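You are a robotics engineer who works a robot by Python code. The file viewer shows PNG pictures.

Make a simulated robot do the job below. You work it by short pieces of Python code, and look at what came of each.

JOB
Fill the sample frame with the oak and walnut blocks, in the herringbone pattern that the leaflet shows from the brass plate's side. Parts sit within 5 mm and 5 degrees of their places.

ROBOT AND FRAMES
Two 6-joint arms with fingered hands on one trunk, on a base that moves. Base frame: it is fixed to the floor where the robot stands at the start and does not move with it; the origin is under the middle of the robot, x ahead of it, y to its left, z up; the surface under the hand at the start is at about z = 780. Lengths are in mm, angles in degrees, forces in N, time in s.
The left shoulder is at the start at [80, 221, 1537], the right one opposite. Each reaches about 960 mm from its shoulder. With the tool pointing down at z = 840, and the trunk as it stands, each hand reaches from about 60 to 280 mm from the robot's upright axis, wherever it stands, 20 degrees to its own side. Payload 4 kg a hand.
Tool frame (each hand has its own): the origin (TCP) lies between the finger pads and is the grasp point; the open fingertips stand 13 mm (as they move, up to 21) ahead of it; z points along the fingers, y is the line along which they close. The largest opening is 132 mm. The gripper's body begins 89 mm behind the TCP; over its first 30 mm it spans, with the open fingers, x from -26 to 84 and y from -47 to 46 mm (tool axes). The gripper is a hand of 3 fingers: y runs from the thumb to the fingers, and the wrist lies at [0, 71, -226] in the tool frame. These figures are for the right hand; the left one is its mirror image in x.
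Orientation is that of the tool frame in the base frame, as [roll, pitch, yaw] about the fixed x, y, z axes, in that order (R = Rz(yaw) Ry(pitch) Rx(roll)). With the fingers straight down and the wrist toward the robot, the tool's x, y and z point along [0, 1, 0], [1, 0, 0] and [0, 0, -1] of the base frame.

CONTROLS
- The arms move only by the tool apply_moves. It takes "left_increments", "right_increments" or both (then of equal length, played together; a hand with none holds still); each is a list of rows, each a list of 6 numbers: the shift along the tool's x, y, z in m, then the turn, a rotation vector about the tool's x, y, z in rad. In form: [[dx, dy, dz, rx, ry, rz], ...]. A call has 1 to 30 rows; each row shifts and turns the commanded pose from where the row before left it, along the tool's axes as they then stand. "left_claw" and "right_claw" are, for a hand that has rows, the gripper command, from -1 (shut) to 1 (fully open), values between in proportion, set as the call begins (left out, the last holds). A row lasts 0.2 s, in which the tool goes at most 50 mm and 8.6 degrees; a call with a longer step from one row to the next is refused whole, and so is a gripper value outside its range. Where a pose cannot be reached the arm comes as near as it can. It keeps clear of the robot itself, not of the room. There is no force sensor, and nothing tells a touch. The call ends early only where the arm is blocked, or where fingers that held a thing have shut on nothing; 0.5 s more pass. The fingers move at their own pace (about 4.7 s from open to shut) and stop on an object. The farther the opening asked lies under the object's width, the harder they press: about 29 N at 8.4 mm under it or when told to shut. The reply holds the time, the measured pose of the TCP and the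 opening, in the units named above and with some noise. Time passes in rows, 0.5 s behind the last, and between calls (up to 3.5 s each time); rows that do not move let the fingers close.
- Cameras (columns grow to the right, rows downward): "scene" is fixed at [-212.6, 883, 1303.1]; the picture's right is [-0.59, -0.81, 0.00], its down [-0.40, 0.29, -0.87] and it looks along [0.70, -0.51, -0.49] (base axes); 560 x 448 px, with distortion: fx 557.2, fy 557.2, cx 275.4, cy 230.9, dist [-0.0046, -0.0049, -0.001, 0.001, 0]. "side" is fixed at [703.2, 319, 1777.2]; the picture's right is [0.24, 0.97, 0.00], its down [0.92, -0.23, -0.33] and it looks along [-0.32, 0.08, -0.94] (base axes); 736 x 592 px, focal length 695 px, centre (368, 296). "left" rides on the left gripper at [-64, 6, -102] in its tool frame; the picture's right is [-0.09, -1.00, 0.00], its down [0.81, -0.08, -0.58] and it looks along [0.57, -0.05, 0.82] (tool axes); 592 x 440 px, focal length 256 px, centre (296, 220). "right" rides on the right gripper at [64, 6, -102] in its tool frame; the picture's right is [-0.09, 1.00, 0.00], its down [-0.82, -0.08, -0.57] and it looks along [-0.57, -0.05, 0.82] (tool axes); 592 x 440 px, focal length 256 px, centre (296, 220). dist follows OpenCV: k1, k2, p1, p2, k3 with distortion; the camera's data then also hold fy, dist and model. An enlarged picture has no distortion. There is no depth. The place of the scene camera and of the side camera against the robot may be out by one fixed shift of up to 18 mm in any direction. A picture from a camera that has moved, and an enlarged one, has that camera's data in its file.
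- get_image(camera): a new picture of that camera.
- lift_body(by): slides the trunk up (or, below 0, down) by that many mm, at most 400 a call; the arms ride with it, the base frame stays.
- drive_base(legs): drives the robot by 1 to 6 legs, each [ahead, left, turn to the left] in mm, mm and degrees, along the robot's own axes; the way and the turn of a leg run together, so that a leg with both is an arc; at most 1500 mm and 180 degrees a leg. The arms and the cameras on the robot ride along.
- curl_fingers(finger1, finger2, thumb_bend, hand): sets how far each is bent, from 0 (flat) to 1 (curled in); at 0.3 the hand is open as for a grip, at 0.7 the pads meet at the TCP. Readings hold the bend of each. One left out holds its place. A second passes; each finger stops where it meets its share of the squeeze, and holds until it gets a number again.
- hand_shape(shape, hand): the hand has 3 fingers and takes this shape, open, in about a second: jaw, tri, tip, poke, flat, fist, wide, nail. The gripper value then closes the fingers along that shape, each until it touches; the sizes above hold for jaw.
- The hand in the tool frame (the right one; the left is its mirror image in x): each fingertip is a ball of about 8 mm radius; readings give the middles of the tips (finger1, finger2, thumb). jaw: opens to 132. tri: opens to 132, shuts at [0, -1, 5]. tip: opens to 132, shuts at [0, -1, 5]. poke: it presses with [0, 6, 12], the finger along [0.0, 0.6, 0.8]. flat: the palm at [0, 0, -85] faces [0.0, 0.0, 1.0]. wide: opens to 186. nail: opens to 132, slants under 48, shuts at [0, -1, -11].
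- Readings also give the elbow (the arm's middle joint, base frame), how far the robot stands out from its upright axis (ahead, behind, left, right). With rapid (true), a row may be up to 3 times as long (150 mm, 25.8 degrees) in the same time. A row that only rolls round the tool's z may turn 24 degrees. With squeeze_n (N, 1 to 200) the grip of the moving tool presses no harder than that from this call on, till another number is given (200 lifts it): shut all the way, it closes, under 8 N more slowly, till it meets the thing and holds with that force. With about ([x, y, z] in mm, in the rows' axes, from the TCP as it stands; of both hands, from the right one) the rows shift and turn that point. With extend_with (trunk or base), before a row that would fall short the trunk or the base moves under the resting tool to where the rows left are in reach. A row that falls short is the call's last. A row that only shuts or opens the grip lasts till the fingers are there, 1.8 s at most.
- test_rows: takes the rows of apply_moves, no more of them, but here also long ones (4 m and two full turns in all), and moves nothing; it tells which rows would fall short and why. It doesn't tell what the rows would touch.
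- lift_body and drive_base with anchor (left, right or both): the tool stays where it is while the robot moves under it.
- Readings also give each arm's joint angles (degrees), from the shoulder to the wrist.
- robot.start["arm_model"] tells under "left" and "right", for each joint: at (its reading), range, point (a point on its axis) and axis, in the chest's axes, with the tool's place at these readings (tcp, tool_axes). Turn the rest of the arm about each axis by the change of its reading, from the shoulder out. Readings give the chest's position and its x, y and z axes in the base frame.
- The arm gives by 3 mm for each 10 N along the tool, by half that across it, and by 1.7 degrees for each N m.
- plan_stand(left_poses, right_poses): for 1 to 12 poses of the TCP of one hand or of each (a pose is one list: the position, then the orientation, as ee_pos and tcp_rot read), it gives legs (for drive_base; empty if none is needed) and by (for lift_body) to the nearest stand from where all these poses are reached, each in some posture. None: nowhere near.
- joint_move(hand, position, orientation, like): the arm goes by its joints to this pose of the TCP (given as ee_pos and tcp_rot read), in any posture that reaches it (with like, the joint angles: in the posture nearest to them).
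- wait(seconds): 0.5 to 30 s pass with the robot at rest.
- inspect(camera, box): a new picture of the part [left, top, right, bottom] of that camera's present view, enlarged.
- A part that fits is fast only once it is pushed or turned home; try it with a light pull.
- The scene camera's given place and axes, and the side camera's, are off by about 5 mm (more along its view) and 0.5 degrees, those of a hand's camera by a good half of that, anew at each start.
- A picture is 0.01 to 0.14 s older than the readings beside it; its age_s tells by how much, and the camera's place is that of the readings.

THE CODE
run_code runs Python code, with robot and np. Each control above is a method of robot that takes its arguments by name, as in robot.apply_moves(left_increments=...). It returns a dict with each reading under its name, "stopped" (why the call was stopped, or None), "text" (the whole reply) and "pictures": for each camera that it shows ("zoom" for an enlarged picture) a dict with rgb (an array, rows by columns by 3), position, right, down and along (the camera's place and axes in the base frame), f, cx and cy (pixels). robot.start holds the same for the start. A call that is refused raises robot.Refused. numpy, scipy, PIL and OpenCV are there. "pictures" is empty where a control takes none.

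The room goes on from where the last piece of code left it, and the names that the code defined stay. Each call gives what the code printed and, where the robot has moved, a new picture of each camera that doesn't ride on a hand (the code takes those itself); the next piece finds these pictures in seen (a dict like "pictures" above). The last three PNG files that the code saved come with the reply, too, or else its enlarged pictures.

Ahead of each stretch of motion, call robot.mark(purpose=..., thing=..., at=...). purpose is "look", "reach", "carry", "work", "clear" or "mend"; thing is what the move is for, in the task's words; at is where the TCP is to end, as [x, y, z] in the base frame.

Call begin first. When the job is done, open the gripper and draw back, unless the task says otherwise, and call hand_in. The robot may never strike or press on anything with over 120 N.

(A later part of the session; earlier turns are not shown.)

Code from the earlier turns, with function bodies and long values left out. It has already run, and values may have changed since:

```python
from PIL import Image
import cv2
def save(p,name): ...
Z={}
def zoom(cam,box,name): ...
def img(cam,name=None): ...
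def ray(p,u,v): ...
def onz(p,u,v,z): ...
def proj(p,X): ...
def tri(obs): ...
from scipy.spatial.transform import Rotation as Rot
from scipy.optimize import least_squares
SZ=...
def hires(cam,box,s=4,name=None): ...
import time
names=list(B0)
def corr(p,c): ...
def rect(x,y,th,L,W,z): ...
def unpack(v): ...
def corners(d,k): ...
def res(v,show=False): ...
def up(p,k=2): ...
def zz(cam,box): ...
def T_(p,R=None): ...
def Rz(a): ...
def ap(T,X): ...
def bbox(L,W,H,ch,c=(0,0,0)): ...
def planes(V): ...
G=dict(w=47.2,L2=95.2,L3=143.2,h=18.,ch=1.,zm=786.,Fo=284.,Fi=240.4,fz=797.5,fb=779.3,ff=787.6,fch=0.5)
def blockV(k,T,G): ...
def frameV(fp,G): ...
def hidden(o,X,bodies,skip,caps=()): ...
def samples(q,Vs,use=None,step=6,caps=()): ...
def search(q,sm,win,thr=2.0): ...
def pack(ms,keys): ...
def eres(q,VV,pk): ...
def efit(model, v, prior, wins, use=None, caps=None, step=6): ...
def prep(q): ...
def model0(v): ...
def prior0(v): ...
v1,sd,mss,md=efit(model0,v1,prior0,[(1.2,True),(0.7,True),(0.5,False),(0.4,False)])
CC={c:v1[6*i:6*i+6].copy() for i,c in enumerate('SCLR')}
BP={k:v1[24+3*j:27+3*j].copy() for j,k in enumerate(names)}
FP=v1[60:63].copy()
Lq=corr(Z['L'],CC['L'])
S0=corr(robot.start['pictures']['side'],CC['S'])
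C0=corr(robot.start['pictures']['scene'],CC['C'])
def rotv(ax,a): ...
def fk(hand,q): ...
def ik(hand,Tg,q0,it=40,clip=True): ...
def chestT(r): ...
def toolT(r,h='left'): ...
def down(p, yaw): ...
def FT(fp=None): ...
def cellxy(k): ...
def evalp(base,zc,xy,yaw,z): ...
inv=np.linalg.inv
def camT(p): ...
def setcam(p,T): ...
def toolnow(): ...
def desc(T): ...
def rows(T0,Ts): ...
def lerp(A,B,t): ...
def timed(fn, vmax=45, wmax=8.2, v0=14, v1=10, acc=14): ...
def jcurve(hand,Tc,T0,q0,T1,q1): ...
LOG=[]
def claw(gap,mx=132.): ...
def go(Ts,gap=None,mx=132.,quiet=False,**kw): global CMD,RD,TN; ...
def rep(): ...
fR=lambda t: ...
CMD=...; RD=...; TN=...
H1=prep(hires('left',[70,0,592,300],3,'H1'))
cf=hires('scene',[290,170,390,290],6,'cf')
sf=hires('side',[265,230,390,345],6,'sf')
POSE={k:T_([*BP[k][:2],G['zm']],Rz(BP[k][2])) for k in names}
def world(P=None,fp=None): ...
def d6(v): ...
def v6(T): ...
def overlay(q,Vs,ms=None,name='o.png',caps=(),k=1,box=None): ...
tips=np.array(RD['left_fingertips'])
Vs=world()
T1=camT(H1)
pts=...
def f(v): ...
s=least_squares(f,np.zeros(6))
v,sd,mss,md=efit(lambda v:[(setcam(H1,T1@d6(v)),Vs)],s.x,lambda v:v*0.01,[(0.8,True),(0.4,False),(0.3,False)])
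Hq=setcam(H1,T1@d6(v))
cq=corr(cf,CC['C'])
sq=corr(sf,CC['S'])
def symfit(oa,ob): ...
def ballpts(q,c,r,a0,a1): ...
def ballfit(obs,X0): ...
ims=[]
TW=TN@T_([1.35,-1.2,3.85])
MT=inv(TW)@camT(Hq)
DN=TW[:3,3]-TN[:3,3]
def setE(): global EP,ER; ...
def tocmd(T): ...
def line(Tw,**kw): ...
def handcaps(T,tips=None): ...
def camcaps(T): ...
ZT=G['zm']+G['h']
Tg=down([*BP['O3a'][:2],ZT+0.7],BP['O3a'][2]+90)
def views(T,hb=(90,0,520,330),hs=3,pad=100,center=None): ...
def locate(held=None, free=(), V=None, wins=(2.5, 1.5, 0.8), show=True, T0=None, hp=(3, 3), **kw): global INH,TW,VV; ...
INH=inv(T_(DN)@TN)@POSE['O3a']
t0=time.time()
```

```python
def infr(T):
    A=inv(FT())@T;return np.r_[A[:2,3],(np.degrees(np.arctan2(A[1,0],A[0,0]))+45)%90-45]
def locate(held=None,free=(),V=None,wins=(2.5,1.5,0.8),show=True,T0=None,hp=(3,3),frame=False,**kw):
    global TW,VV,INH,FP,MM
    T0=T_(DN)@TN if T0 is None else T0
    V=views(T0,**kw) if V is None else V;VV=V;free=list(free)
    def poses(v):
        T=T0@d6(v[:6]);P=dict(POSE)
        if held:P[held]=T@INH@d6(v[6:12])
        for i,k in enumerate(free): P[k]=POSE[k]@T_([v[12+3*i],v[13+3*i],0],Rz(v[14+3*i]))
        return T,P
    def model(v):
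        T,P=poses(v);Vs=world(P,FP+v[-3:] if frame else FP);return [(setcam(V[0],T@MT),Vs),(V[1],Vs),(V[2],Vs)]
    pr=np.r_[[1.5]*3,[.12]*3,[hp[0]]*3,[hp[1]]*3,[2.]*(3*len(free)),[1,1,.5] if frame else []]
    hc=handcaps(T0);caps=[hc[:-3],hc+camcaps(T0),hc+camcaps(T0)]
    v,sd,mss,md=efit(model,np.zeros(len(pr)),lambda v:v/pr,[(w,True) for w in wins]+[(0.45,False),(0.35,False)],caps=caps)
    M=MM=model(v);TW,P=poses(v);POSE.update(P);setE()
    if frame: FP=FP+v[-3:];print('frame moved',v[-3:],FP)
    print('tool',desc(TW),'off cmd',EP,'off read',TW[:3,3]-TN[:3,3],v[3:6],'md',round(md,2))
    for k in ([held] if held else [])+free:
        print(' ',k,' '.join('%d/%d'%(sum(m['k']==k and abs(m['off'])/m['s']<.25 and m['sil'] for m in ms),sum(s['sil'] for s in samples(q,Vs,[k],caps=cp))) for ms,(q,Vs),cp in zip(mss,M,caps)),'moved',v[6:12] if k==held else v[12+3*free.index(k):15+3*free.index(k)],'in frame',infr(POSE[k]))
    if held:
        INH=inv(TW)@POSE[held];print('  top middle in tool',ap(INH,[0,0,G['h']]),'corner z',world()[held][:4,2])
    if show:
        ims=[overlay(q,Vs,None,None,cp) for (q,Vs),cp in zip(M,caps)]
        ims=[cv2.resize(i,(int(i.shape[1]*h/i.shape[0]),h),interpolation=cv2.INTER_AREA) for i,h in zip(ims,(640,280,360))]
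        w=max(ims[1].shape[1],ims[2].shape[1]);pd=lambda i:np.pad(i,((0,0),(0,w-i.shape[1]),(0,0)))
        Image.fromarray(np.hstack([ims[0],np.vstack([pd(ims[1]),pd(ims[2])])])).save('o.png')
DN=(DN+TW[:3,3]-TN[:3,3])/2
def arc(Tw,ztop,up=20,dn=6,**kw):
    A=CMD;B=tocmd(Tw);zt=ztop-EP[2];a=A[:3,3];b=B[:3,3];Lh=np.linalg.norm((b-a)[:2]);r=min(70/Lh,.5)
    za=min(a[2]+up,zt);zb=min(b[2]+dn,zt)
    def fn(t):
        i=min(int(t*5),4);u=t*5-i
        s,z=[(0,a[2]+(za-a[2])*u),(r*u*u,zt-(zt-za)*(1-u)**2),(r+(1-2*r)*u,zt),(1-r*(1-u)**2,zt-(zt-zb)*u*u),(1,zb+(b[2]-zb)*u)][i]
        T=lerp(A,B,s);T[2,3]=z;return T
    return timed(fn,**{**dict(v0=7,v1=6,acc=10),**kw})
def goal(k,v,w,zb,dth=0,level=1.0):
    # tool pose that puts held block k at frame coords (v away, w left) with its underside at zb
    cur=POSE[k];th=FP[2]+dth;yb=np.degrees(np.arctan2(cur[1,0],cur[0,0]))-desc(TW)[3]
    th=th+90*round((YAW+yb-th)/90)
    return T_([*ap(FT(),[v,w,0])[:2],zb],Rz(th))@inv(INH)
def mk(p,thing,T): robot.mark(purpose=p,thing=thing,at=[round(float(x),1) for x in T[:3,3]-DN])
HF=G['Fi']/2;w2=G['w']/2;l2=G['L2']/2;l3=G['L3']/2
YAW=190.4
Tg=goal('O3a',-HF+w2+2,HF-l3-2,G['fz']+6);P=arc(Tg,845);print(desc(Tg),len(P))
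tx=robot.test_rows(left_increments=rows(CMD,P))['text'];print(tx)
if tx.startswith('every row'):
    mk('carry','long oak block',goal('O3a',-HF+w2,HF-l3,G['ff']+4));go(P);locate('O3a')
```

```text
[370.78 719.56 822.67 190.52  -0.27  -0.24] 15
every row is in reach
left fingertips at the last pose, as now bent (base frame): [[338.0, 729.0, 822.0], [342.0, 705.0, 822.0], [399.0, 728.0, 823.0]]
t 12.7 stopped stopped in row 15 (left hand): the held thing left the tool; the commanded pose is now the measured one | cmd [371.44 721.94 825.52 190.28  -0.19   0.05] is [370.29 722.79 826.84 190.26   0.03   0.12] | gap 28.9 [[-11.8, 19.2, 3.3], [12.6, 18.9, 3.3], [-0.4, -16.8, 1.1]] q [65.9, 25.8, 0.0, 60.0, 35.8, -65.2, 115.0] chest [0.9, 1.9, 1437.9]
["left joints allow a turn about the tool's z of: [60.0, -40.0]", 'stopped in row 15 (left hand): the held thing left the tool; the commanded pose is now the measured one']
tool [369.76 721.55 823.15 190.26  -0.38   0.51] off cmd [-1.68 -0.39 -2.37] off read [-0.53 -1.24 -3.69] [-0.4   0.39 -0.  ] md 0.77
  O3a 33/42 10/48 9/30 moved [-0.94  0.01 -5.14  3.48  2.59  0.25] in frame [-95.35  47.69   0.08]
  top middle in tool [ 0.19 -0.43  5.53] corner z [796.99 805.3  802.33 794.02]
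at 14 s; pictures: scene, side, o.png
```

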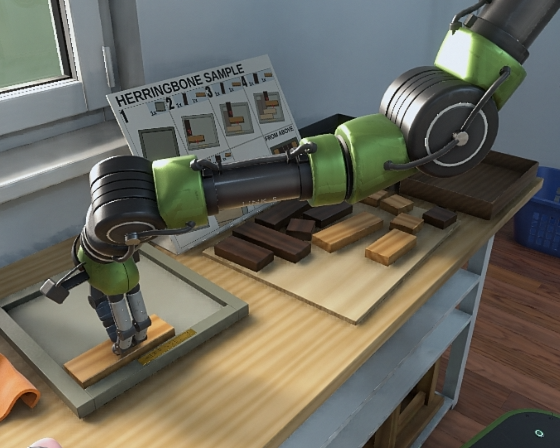

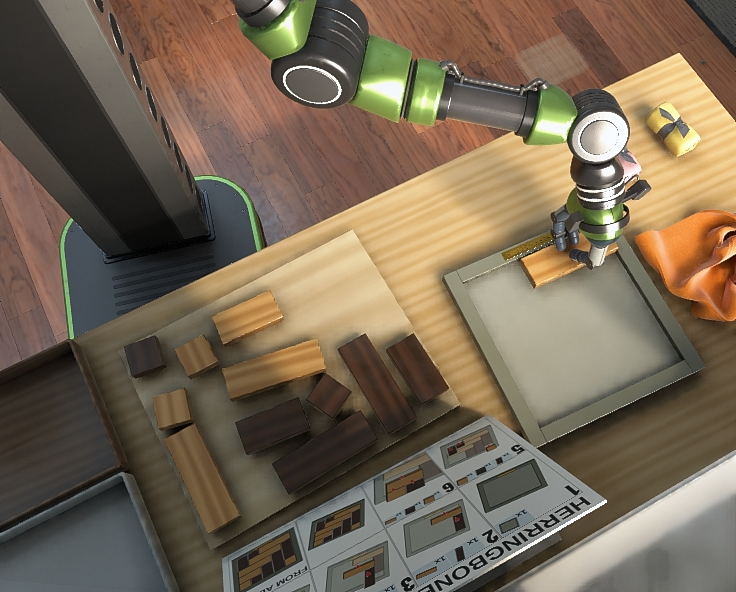

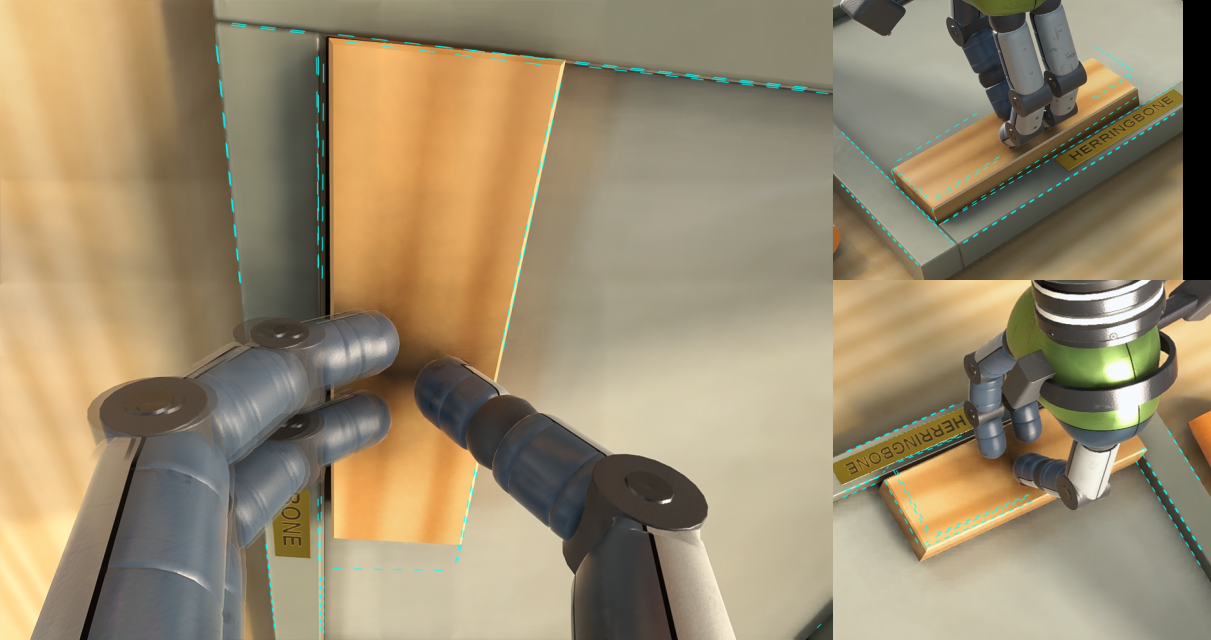

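```python
TN=toolnow();print(desc(TN),desc(toolT(RD)))
POSE['O3a']=FT()@T_([-HF+w2+2,HF-l3-2,G['ff']],Rz(90))
RD['left_fingertips']=[[-12,8,5],[12,8,5],[0,-9,4]]
locate(free=['O3a'],frame=True,pad=170,center=[440,700,815],hb=(90,0,592,330))
```

```text
[370.32 722.84 827.11 190.26   0.05   0.1 ] [368.9 724.  827.3 190.3   0.   -0. ]
frame moved [ 0.15 -0.03  0.03] [471.82 690.47  10.46]
tool [368.95 720.8  821.15 190.32   0.49   0.07] off cmd [-2.49 -1.13 -4.37] off read [-1.38 -2.04 -5.96] [ 0.44 -0.03 -0.05] md 0.69
  O3a 21/39 1/18 20/34 moved [ 1.32 -0.48 -0.36] in frame [-94.28  48.22  -0.39]
at 14 s; pictures: o.png
```

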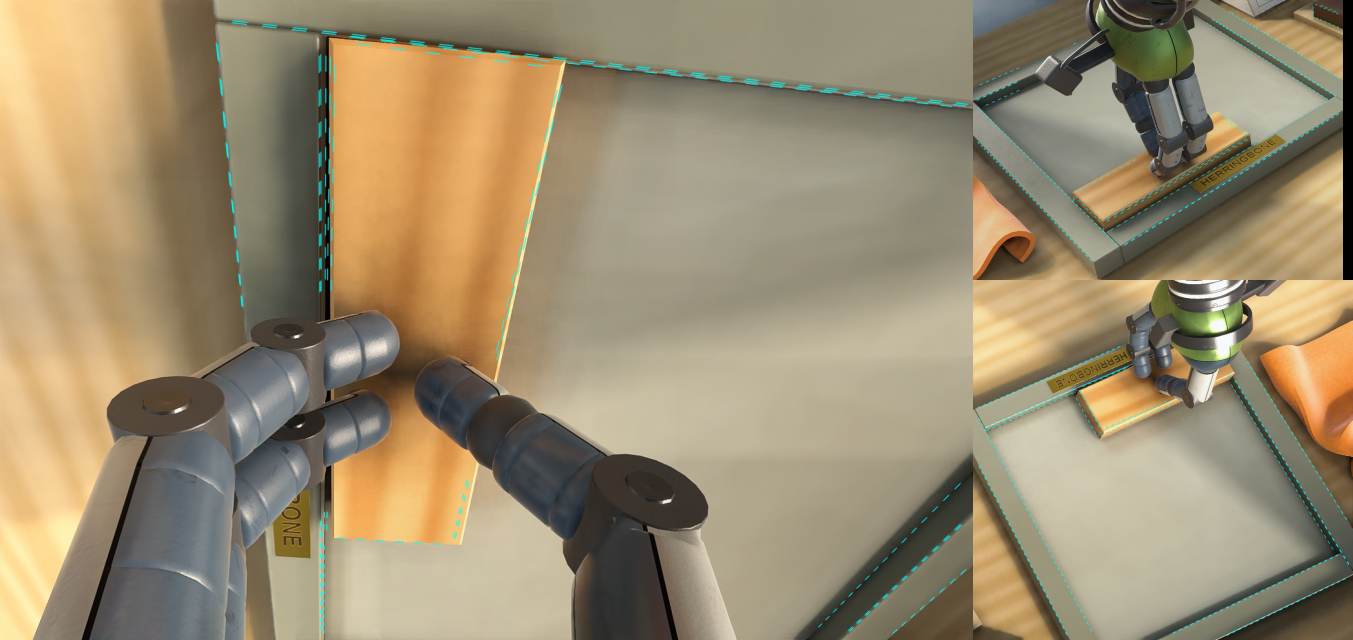

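```python
import itertools
def grad(q,sig):
    key='g%.1f'%sig
    if key not in q:
        f=cv2.GaussianBlur(q['fl'],(0,0),sig);q[key]=(cv2.Sobel(f,cv2.CV_32F,1,0)/8*sig,cv2.Sobel(f,cv2.CV_32F,0,1)/8*sig)
    return q[key]
def scorer(q,qsrc,Vs,use,caps,sig):
    sm=samples(q,Vs,use,3,caps)
    if not sm: return lambda Ts:np.zeros(len(Ts))
    X=np.array([Vs[s['k']][s['a']]*(1-s['t'])+Vs[s['k']][s['b']]*s['t'] for s in sm]);n=np.array([[-s['E'][1],s['E'][0]] for s in sm]);n/=np.linalg.norm(n,axis=1)[:,None]
    w=np.array([1 if s['sil'] else .4 for s in sm]);gx,gy=grad(qsrc,sig)
    def sc(Ts):
        Y=np.einsum('tij,nj->tni',Ts[:,:3,:3],X)+Ts[:,None,:3,3];P=(proj(q,Y.reshape(-1,3))-.5).reshape(len(Ts),-1,2).astype(np.float32)
        g=np.linalg.norm(cv2.remap(gx,P,None,cv2.INTER_LINEAR)*n[None,:,:1]+cv2.remap(gy,P,None,cv2.INTER_LINEAR)*n[None,:,1:],axis=2)
        return (np.sqrt(g+.3)*w).sum(1)
    return sc
def coarse_block(k,V,caps,rng=7,ang=4):
    Vs=world();gr=np.array(list(itertools.product(np.arange(-rng,rng+.1,.5),np.arange(-rng,rng+.1,.5),np.arange(-ang,ang+.1,.5 if k[1]=='3' else 1))))
    Ts=np.array([POSE[k]@T_([a,b,0],rotv([0,0,1],np.radians(c)))@inv(POSE[k]) for a,b,c in gr])
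    sc=sum(scorer(q,q,Vs,[k],caps,1.2)(Ts) for q in V[1:]);i=np.argmax(sc);POSE[k]=Ts[i]@POSE[k];return gr[i]
def coarse_tool(T0,V,caps,held=None,rng=3.6):
    Vs=world({**POSE,**({held:T0@INH} if held else {})});gr=np.array(list(itertools.product(*[np.arange(-rng,rng+.1,rng/9)]*3)))
    Ts=np.array([T_(-g) for g in gr]);sc=scorer(setcam(V[0],T0@MT),V[0],Vs,[k for k in Vs if k!=held],caps,1.5)(Ts)
    return T_(gr[np.argmax(sc)])@T0
def look(held=None,free=(),V=None,rng=3.6,**kw):
    global TN
    TN=toolnow();T0=T_(DN)@TN;vk={k:kw.pop(k) for k in('hb','hs','pad','center') if k in kw}
    V=views(T0,**vk) if V is None else V;hc=handcaps(T0)
    if held: POSE[held]=T0@INH
    for k in free: print('coarse',k,coarse_block(k,V,hc+camcaps(T0)))
    T0=coarse_tool(T0,V,hc[:-3],held,rng)
    locate(held,free,V,T0=T0,**{**dict(wins=(2,1.2,.7) if held else (.7,)),**kw})
look(free=['O3a'],V=VV,frame=True)
```

```text
coarse O3a [-1.  -1.5  1. ]
frame moved [-0.03 -0.02  0.02] [471.79 690.45  10.48]
tool [369.11 720.98 821.47 190.39   0.14   0.5 ] off cmd [-2.33 -0.96 -4.05] off read [-1.21 -1.86 -5.65] [ 0.09  0.41 -0.13] md 0.67
  O3a 35/39 0/19 23/35 moved [0.01 0.25 0.29] in frame [-92.98  47.26   0.88]
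at 14 s; pictures: o.png
```

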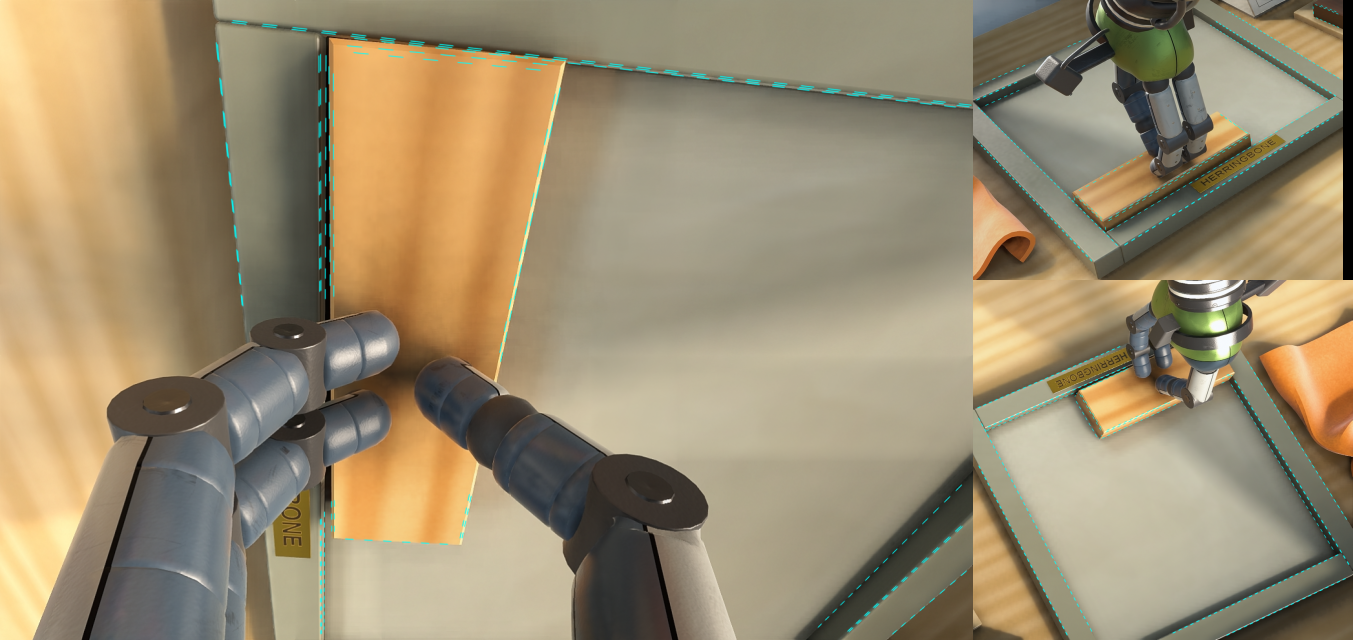

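```python
qc=corr(prep(hires('scene',[50,295,190,410],6)),CC['C']);T0=T_(DN)@TN;hc=handcaps(T0)
Pb=T_([0,0,1.5])@POSE['O3a']
def model(v):
    Vs=world({'O3a':Pb@d6(v[:6])});return [(qc,Vs),(VV[2],Vs)]
v,sd,mss,md=efit(model,np.zeros(6),lambda v:v/3,[(2,True),(1,True),(.5,False),(.35,False)],use=['O3a'],caps=[hc,hc],step=4);print(v,sd,md,model(v)[0][1]['O3a'][:4],infr(Pb@d6(v)))
overlay(qc,model(v)[0][1],None,'a.png',hc,k=2)
Image.fromarray(cv2.resize(VV[0]['rgb'][0:260,300:950],None,fx=2,fy=2,interpolation=cv2.INTER_CUBIC)).save('b.png')
```

```text
[ 0.48 -0.31  0.14  0.12 -0.09 -0.05] [0.04 0.03 0.03 0.07 0.04 0.04] 0.14036043959662997 [[334.77 786.04 790.22]
 [362.79 645.79 790.  ]
 [409.19 655.06 789.9 ]
 [381.17 795.31 790.12]] [-92.68  47.75   0.82]
at 14 s; pictures: a.png, b.png
```

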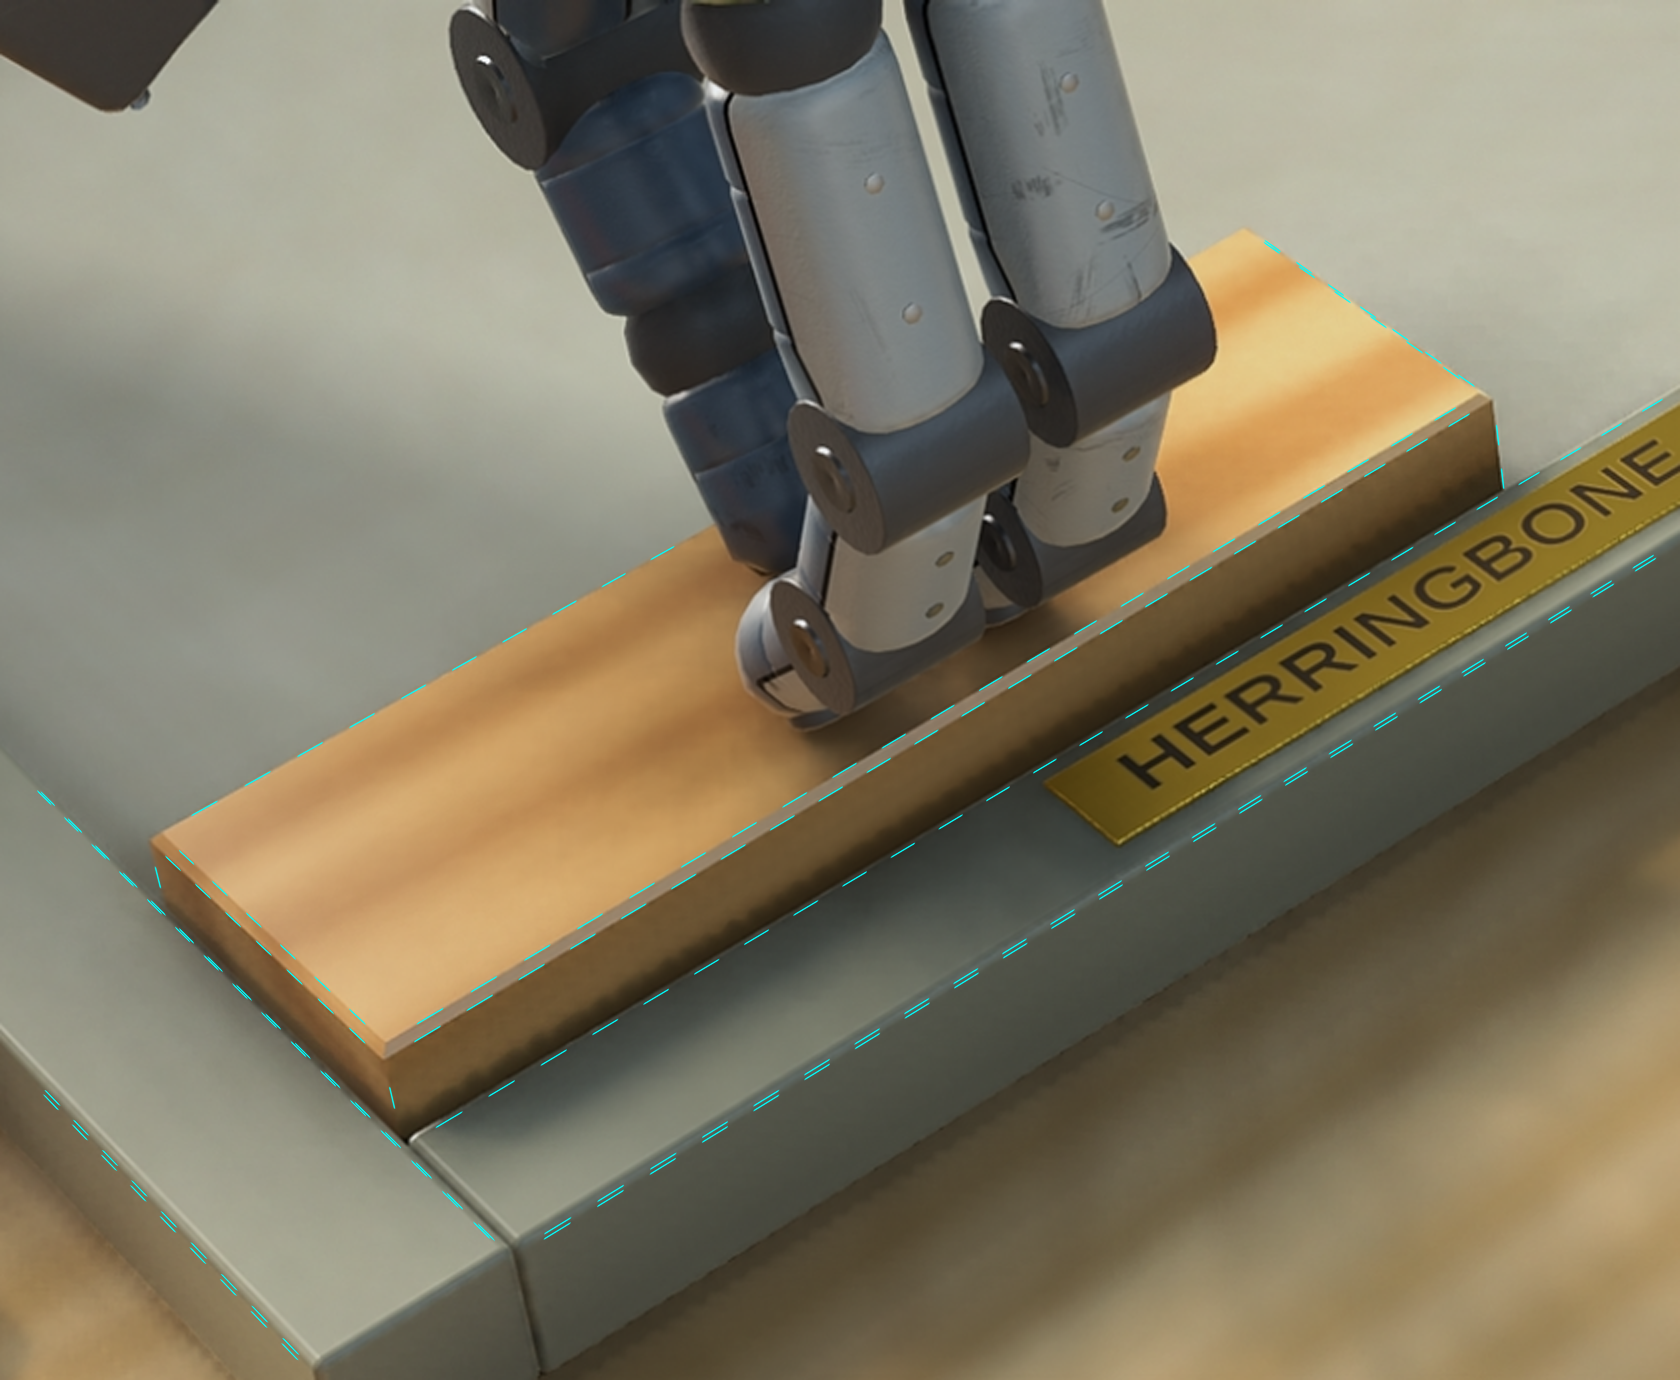

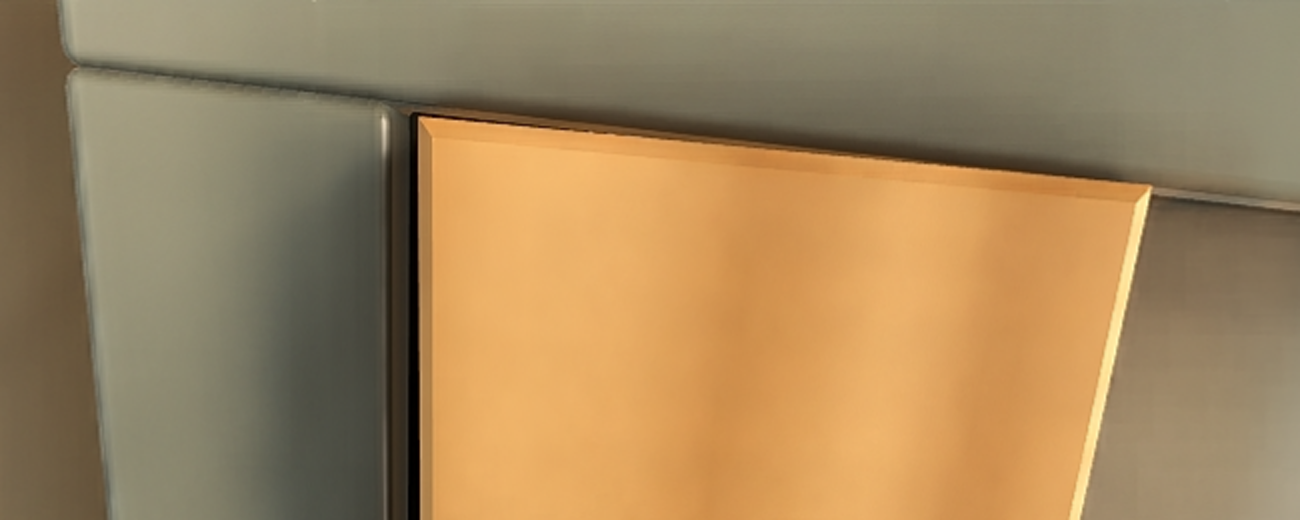

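```python
G['ff']=790.05;G['fch']=0.02;FP=v1[60:63].copy();HF=120.05
_samples=samples
def samples(q,Vs,use=None,step=6,caps=()):
    return [dict(s,sil=True) if s['k'][0]=='F' else s for s in _samples(q,Vs,use,step,caps) if s['k'][0]!='F' or s['a']>=8]
POSE['O3a']=FT()@T_([-92.68,47.75,G['ff']],Rz(90.85))
look(free=['O3a'],V=VV,frame=True)
```

```text
coarse O3a [0. 0. 0.]
frame moved [0.09 0.03 0.06] [471.77 690.53  10.48]
tool [369.67 720.62 822.76 190.34  -0.11   0.1 ] off cmd [-1.76 -1.31 -2.76] off read [-0.65 -2.22 -4.35] [-0.16  0.   -0.07] md 0.34
  O3a 39/39 19/19 33/33 moved [-0.02 -0.15  0.03] in frame [-92.58  47.82   0.82]
at 14 s; pictures: o.png
```

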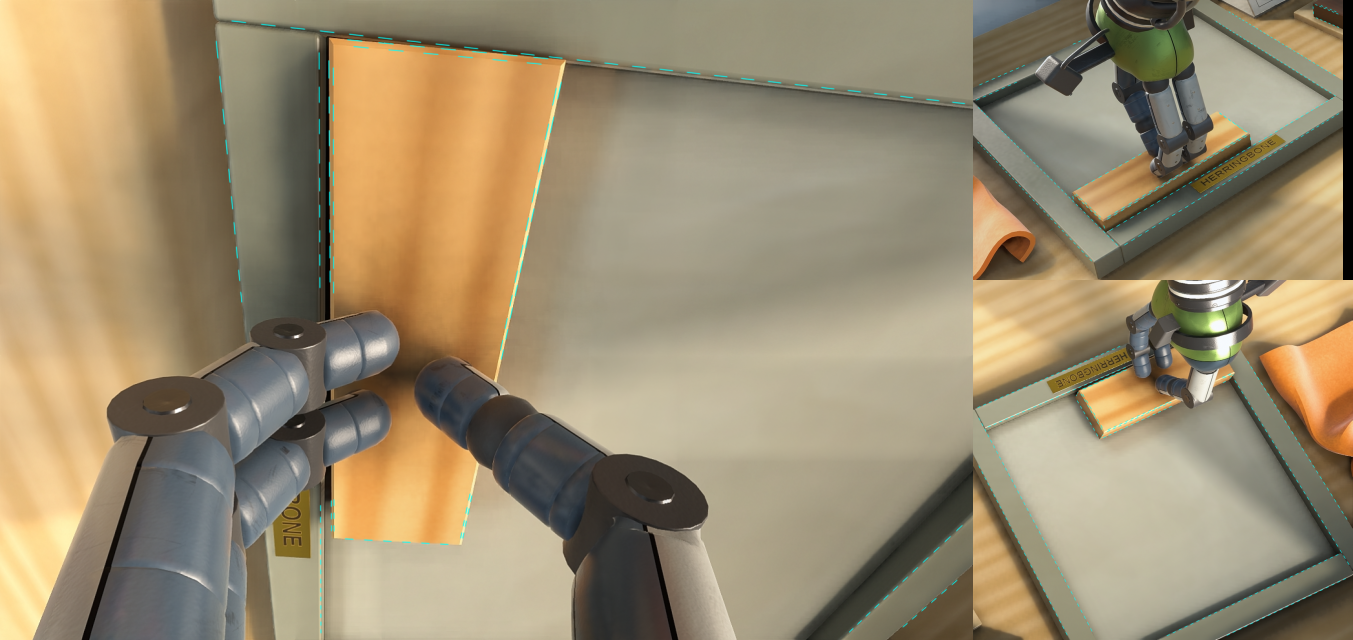

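```python
CMD=TN.copy();setE();DN=np.array([-0.5,-1.,-3.8])
def Rx(a): return rotv([1,0,0],np.radians(a))
def thumbpose(v,w,z,yaw,tilt,tip):
    R=down([0,0,0],yaw)[:3,:3]@Rx(-tilt);return T_(ap(FT(),[v,w,z])-R@np.array(tip),R)
ZF=G['ff']+G['h']
Tg=thumbpose(-92.58+w2+8.6+2.5,47.6,ZF-4.5,190.45,8,[0,-39.3,4.1]);print(desc(Tg),ap(Tg,[0,38,5]),ap(inv(FT())@Tg,[0,38,5]))
A=CMD;B=tocmd(Tg);P=[]
for s,dz in zip([.03,.1,.2,.32,.45,.6,.75,.88,.96,1,1,1],[3,6,7,7,7,6,4,1,-3,None,None,None]):
    T=lerp(A,B,s);T[2,3]=A[2,3]+dz if dz is not None else 0;P.append(T)
for T,f in zip(P[-3:],[.45,.8,1]):T[2,3]=(A[2,3]-3)*(1-f)+B[2,3]*f
mk('mend','long oak block',Tg);go(P,gap=60);look(free=['O3a'],pad=140,center=[420,710,815],hb=(60,0,592,330))
print(ap(inv(FT())@TW,RD['left_fingertips']))
```

```text
[368.53 719.85 813.1  190.45  -8.     0.  ] [330.84 712.9  813.44] [-134.5    47.65  813.44]
t 17.0 stopped None | cmd [369.18 722.07 817.45 190.37  -7.84   0.01] is [368.09 720.7  818.12 190.4   -7.72  -0.09] | gap 59.8 [[-11.9, 38.5, 5.0], [12.5, 37.8, 5.5], [0.1, -38.8, 3.6]] q [63.3, 29.1, 0.0, 54.4, 28.0, -65.3, 119.3] chest [1.0, 2.1, 1437.9]
["left joints allow a turn about the tool's z of: [40.0, -40.0]"]
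coarse O3a [0. 0. 0.]
tool [367.84 719.64 814.04 190.37  -7.77   0.29] off cmd [-1.34 -2.43 -3.42] off read [-0.25 -1.06 -4.08] [-0.05  0.37  0.03] md 0.33
  O3a 51/57 18/18 31/33 moved [-0.15 -0.02 -0.03] in frame [-92.56  47.67   0.79]
[[-135.7    59.5   814.23]
 [-135.1    35.09  813.76]
 [ -58.93   47.35  805.22]]
at 17 s; pictures: scene, side, o.png
```

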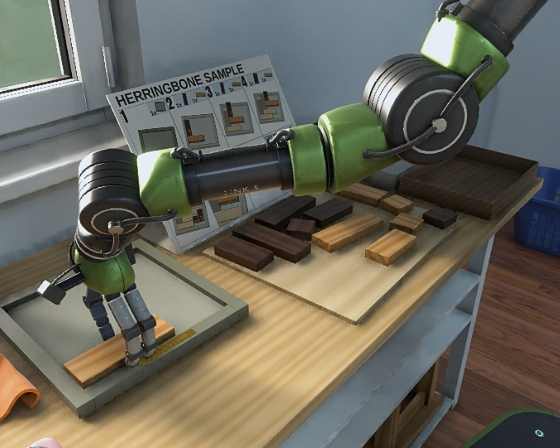

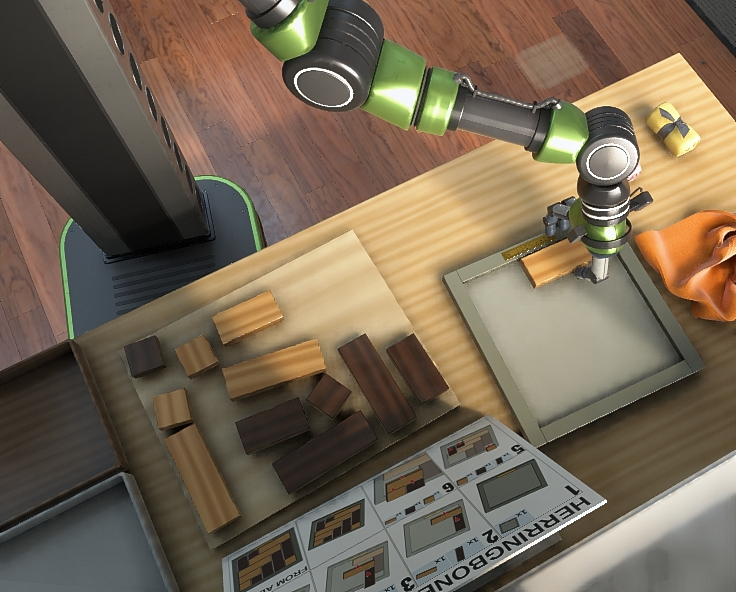

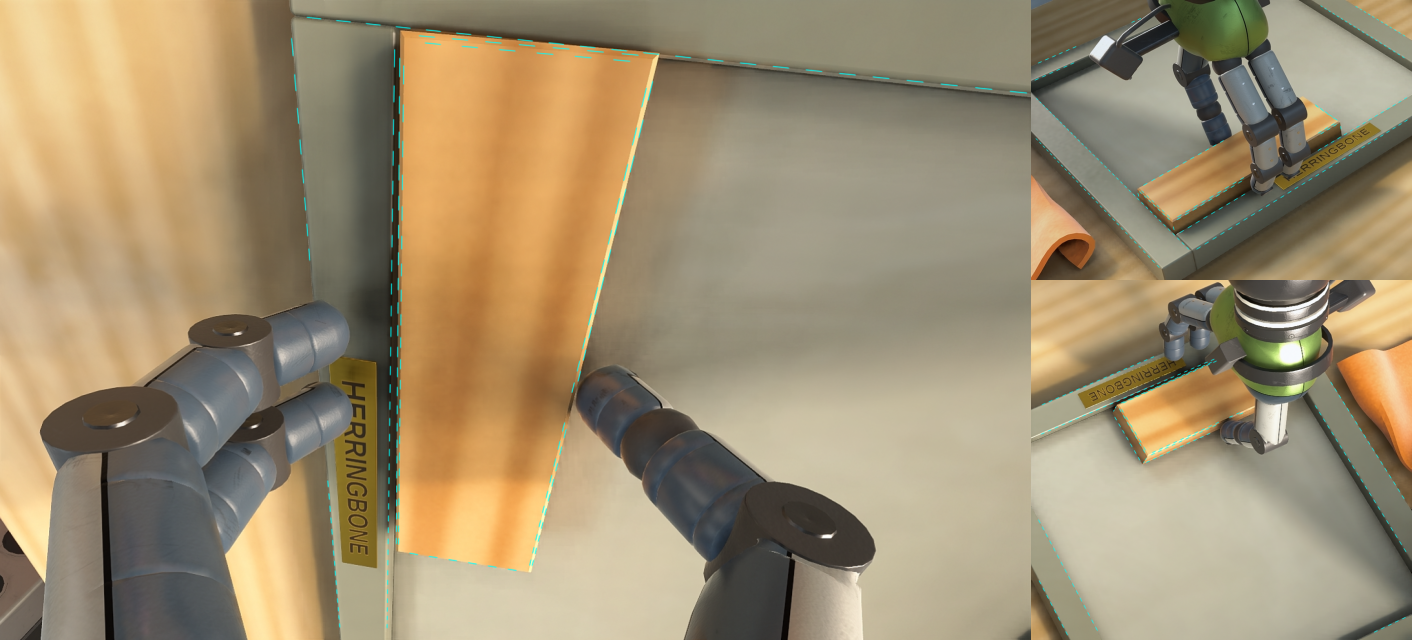

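```python
def shift(dv,dw,dz=0,T=None): return T_(FT()[:3,:3]@np.array([dv,dw,dz]))@(CMD if T is None else T)
mk('work','long oak block',shift(-6.5,1,-1,TW))
go([shift(-2.2,0,-1),shift(-4.4,.5,-1),shift(-5.8,.9,-1),shift(-6.5,1,-1)])
look(free=['O3a'],pad=170,center=[440,700,815],hb=(60,0,592,330),frame=True)
print(ap(inv(FT())@TW,RD['left_fingertips']))
```

```text
t 18.1 stopped None | cmd [362.61 721.87 816.45 190.37  -7.84   0.01] is [361.78 720.08 817.43 190.29  -7.71  -0.08] | gap 60.1 [[-11.9, 38.5, 5.0], [12.5, 37.8, 5.5], [0.1, -38.8, 3.6]] q [63.9, 28.5, 0.0, 55.2, 28.1, -65.8, 118.9] chest [1.1, 2.0, 1437.9]
["left joints allow a turn about the tool's z of: [50.0, -40.0]"]
coarse O3a [ 0.5  3.5 -0.5]
frame moved [ 0.01  0.03 -0.02] [471.78 690.55  10.47]
tool [362.41 719.13 813.42 190.32  -8.34   0.28] off cmd [-0.2  -2.74 -3.04] off read [ 0.63 -0.95 -4.01] [-0.63  0.36 -0.03] md 0.32
  O3a 51/56 17/17 32/34 moved [-0.08  0.04 -0.16] in frame [-96.14  47.98   0.15]
[[-141.15   59.95  814.  ]
 [-140.58   35.54  813.52]
 [ -64.49   47.76  804.23]]
at 18 s; pictures: scene, side, o.png
```

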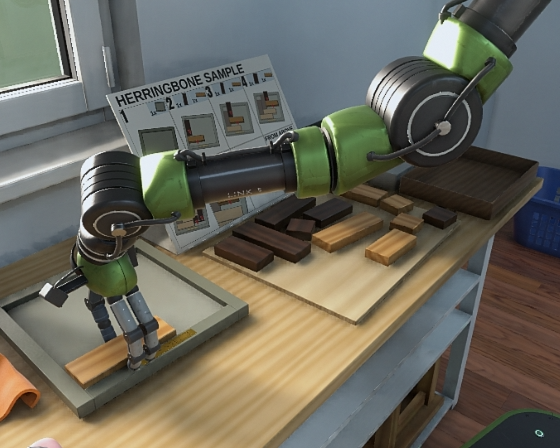

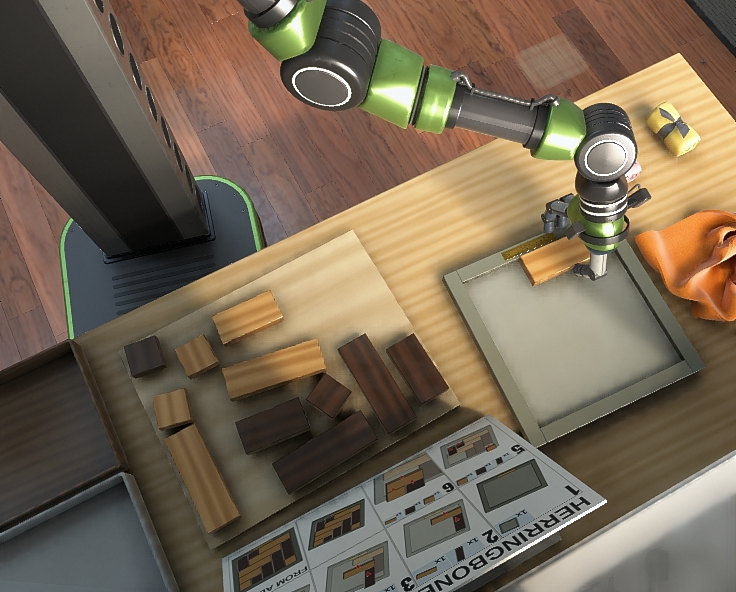

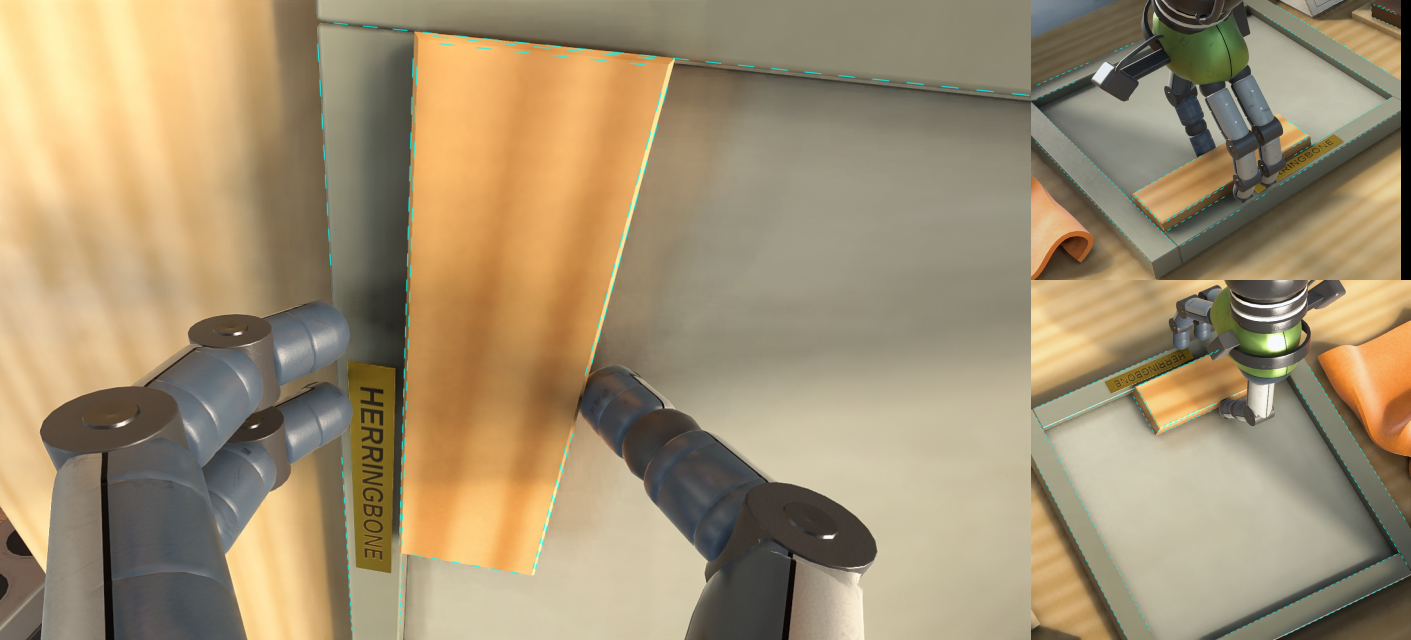

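```python
_efit=efit
def efit(model,v,prior,wins,use=None,caps=None,step=6,tight=True):
    if tight and len(v)>=12:
        k=np.ones(len(v));k[3:6]=8
        pf=lambda v:np.r_[prior(v),np.tile(prior(v)[3:6],40)]
    else: pf=prior
    return _efit(model,v,pf,wins,use,caps,step)
look(free=['O3a'],V=VV,show=False)
for yaw in (196.7,196,195,194):
    Tg=down([*BP['W3a'][:2],840],yaw);P=arc(Tg,850,up=14,dn=0,v0=10,v1=10)
    print(yaw,len(P),ik('left',inv(chestT(RD))@P[-1],RD['left_joint angles'],clip=False),robot.test_rows(left_increments=rows(CMD,P))['text'])
```

```text
coarse O3a [0. 0. 0.]
tool [362.29 718.73 813.4  190.3   -7.72  -0.07] off cmd [-0.32 -3.14 -3.05] off read [ 0.51 -1.35 -4.03] [-0.01  0.01 -0.01] md 0.29
  O3a 56/56 17/17 30/34 moved [ 0.1   0.07 -0.06] in frame [-96.21  48.08   0.09]
196.7 12 (array([ 23.1 ,  -0.38,   0.  ,  97.67,   4.85, -57.72, 172.58]), np.float64(0.0006301570631740936), np.float64(-0.5756900361509452)) every row is in reach
left fingertips at the last pose, as now bent (base frame): [[454.0, 390.0, 838.0], [461.0, 367.0, 838.0], [531.0, 401.0, 839.0]]
196 12 (array([ 23.23,  -0.36,   0.  ,  97.65,   5.47, -57.79, 171.61]), np.float64(0.0005872425744954103), np.float64(0.3920131981491295)) every row is in reach
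left fingertips at the last pose, as now bent (base frame): [[454.0, 390.0, 838.0], [461.0, 367.0, 838.0], [531.0, 400.0, 839.0]]
195 12 (array([ 23.41,  -0.33,   0.  ,  97.62,   6.35, -57.91, 170.23]), np.float64(0.0005328518508379317), np.float64(1.77073833565467)) every row is in reach
left fingertips at the last pose, as now bent (base frame): [[454.0, 391.0, 838.0], [460.0, 368.0, 838.0], [532.0, 400.0, 839.0]]
194 12 (array([ 23.59,  -0.3 ,   0.  ,  97.59,   7.23, -58.04, 168.86]), np.float64(0.0004857624707202776), np.float64(3.144518482787362)) every row is in reach
left fingertips at the last pose, as now bent (base frame): [[454.0, 392.0, 838.0], [460.0, 368.0, 838.0], [532.0, 399.0, 839.0]]
at 18 s; pictures: scene, side
```

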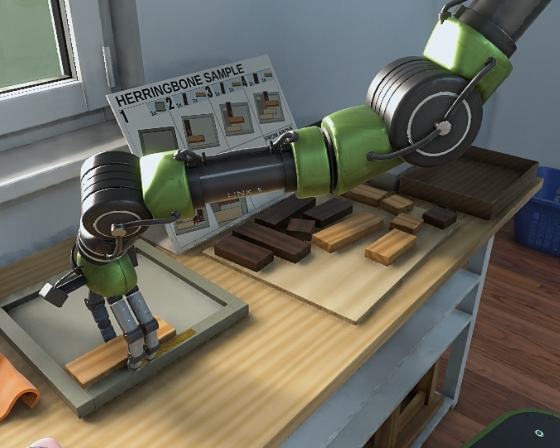

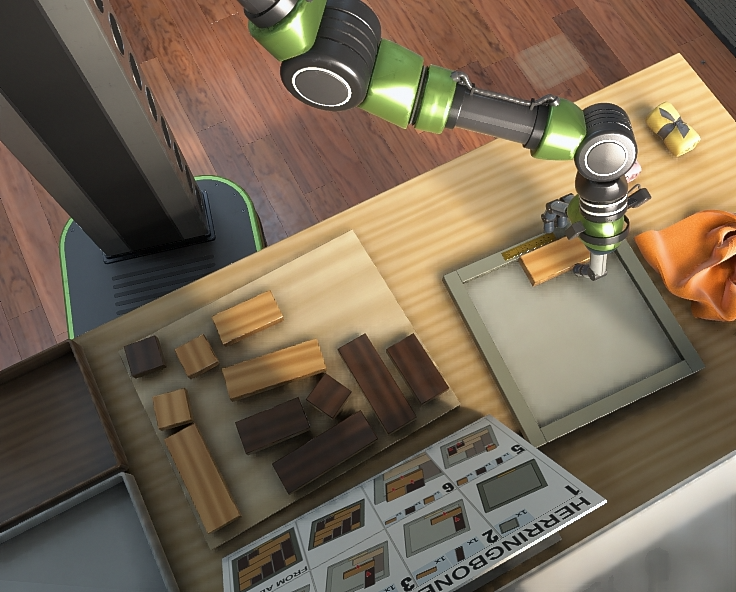

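```python
DN=np.array([0,-1.1,-3.9]);EP=np.array([-.7,-2.4,-3.1])
Tg=down([*BP['W3a'][:2],836],195.2);c0=CMD;CMD=shift(2,0,1);P=[CMD]+arc(Tg,848,up=12,dn=0,v0=10,v1=10);CMD=c0
mk('reach','long walnut block',down([*BP['W3a'][:2],800],195.2));go(P,gap=132)
def shape(s):
    global RD,TN
    RD=robot.hand_shape(shape=s,hand='left');TN=toolnow();rep()
shape('wide');look(hb=(20,0,592,330),pad=130)
```

```text
t 22.1 stopped None | cmd [495.04 389.37 839.1  195.27  -0.12   0.09] is [495.07 386.97 838.41 195.33  -0.53   0.15] | gap 131.0 [[-12.3, 74.7, 4.6], [11.8, 74.2, 4.9], [-0.4, -75.1, 4.0]] q [23.4, -0.6, 0.0, 97.6, 6.3, -57.8, 170.5] chest [1.1, -0.5, 1437.8]
["left joints allow a turn about the tool's z of: [110.0, 0.0]"]
t 23.0 stopped None | cmd [495.04 389.37 839.1  195.27  -0.12   0.09] is [495.07 387.   838.39 195.32  -0.52   0.13] | gap 185.5 [[-12.3, 101.6, -12.0], [12.1, 102.2, -12.6], [-0.2, -102.1, -13.6]] q [23.4, -0.6, 0.0, 97.6, 6.3, -57.8, 170.5] chest [1.1, -0.5, 1437.8]
tool [495.11 386.8  835.26 195.28  -0.49   0.13] off cmd [ 0.07 -2.57 -3.84] off read [ 0.04 -0.2  -3.13] [0.03 0.   0.05] md 0.2
at 23 s; pictures: scene, side, o.png
```

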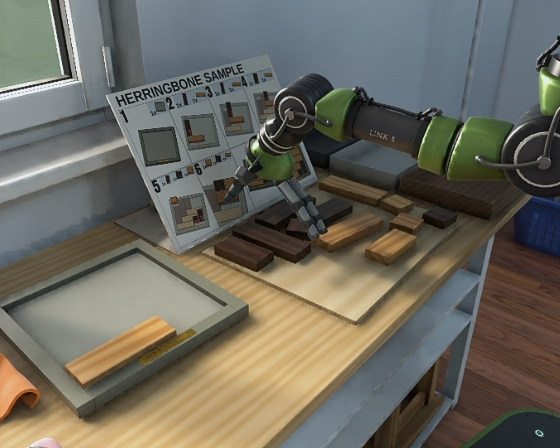

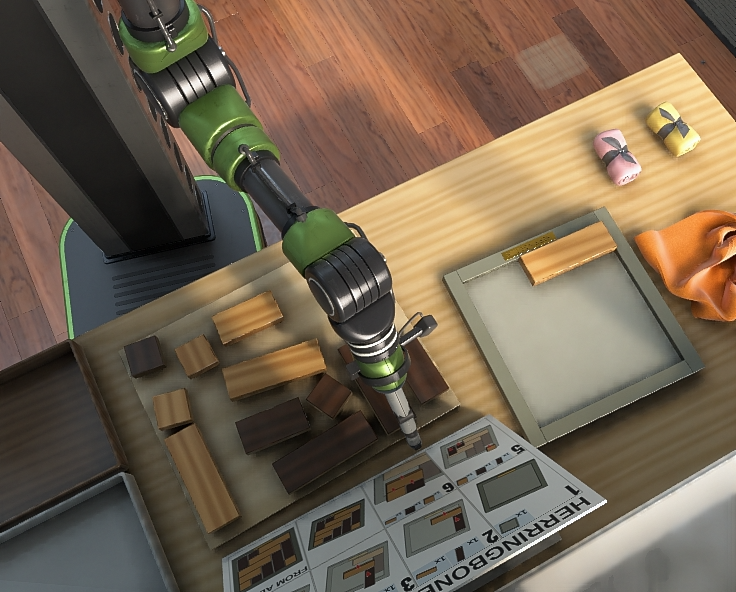

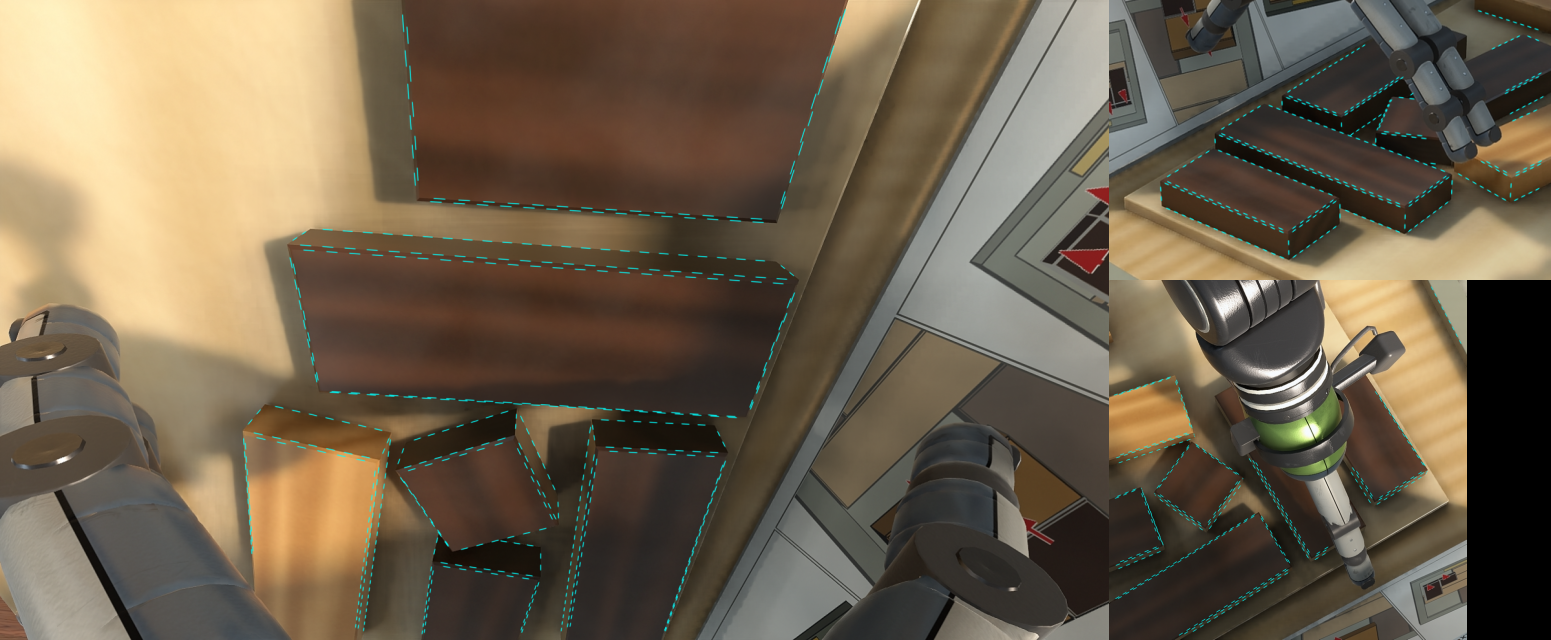

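```python
DN=np.array([0,-.7,-3.5])
Tg=down([*BP['W3a'][:2],801.5],195.3);go(line(Tg,v0=6,v1=4,acc=3),gap=154,mx=186);look(hb=(20,60,592,330),pad=130)
print(ap(TW,RD['left_fingertips']))
```

```text
t 24.5 stopped None | cmd [494.28 389.54 805.34 195.29   0.38  -0.04] is [494.51 388.31 806.16 195.23   0.51   0.09] | gap 154.2 [[-12.3, 85.6, -2.5], [12.1, 84.8, -1.0], [0.2, -86.2, -2.1]] q [23.5, -1.1, 0.0, 92.4, 6.8, -51.1, 169.4] chest [1.1, -0.5, 1437.8]
["left joints allow a turn about the tool's z of: [120.0, 0.0]"]
tool [493.71 387.33 801.75 195.26   0.51   0.04] off cmd [-0.57 -2.21 -3.59] off read [-0.8  -0.98 -4.4 ] [ 0.   -0.04 -0.03] md 0.21
[[407.87 376.67 803.48]
 [415.08 353.34 802.01]
 [576.9  409.82 804.62]]
at 25 s; pictures: scene, side, o.png
```

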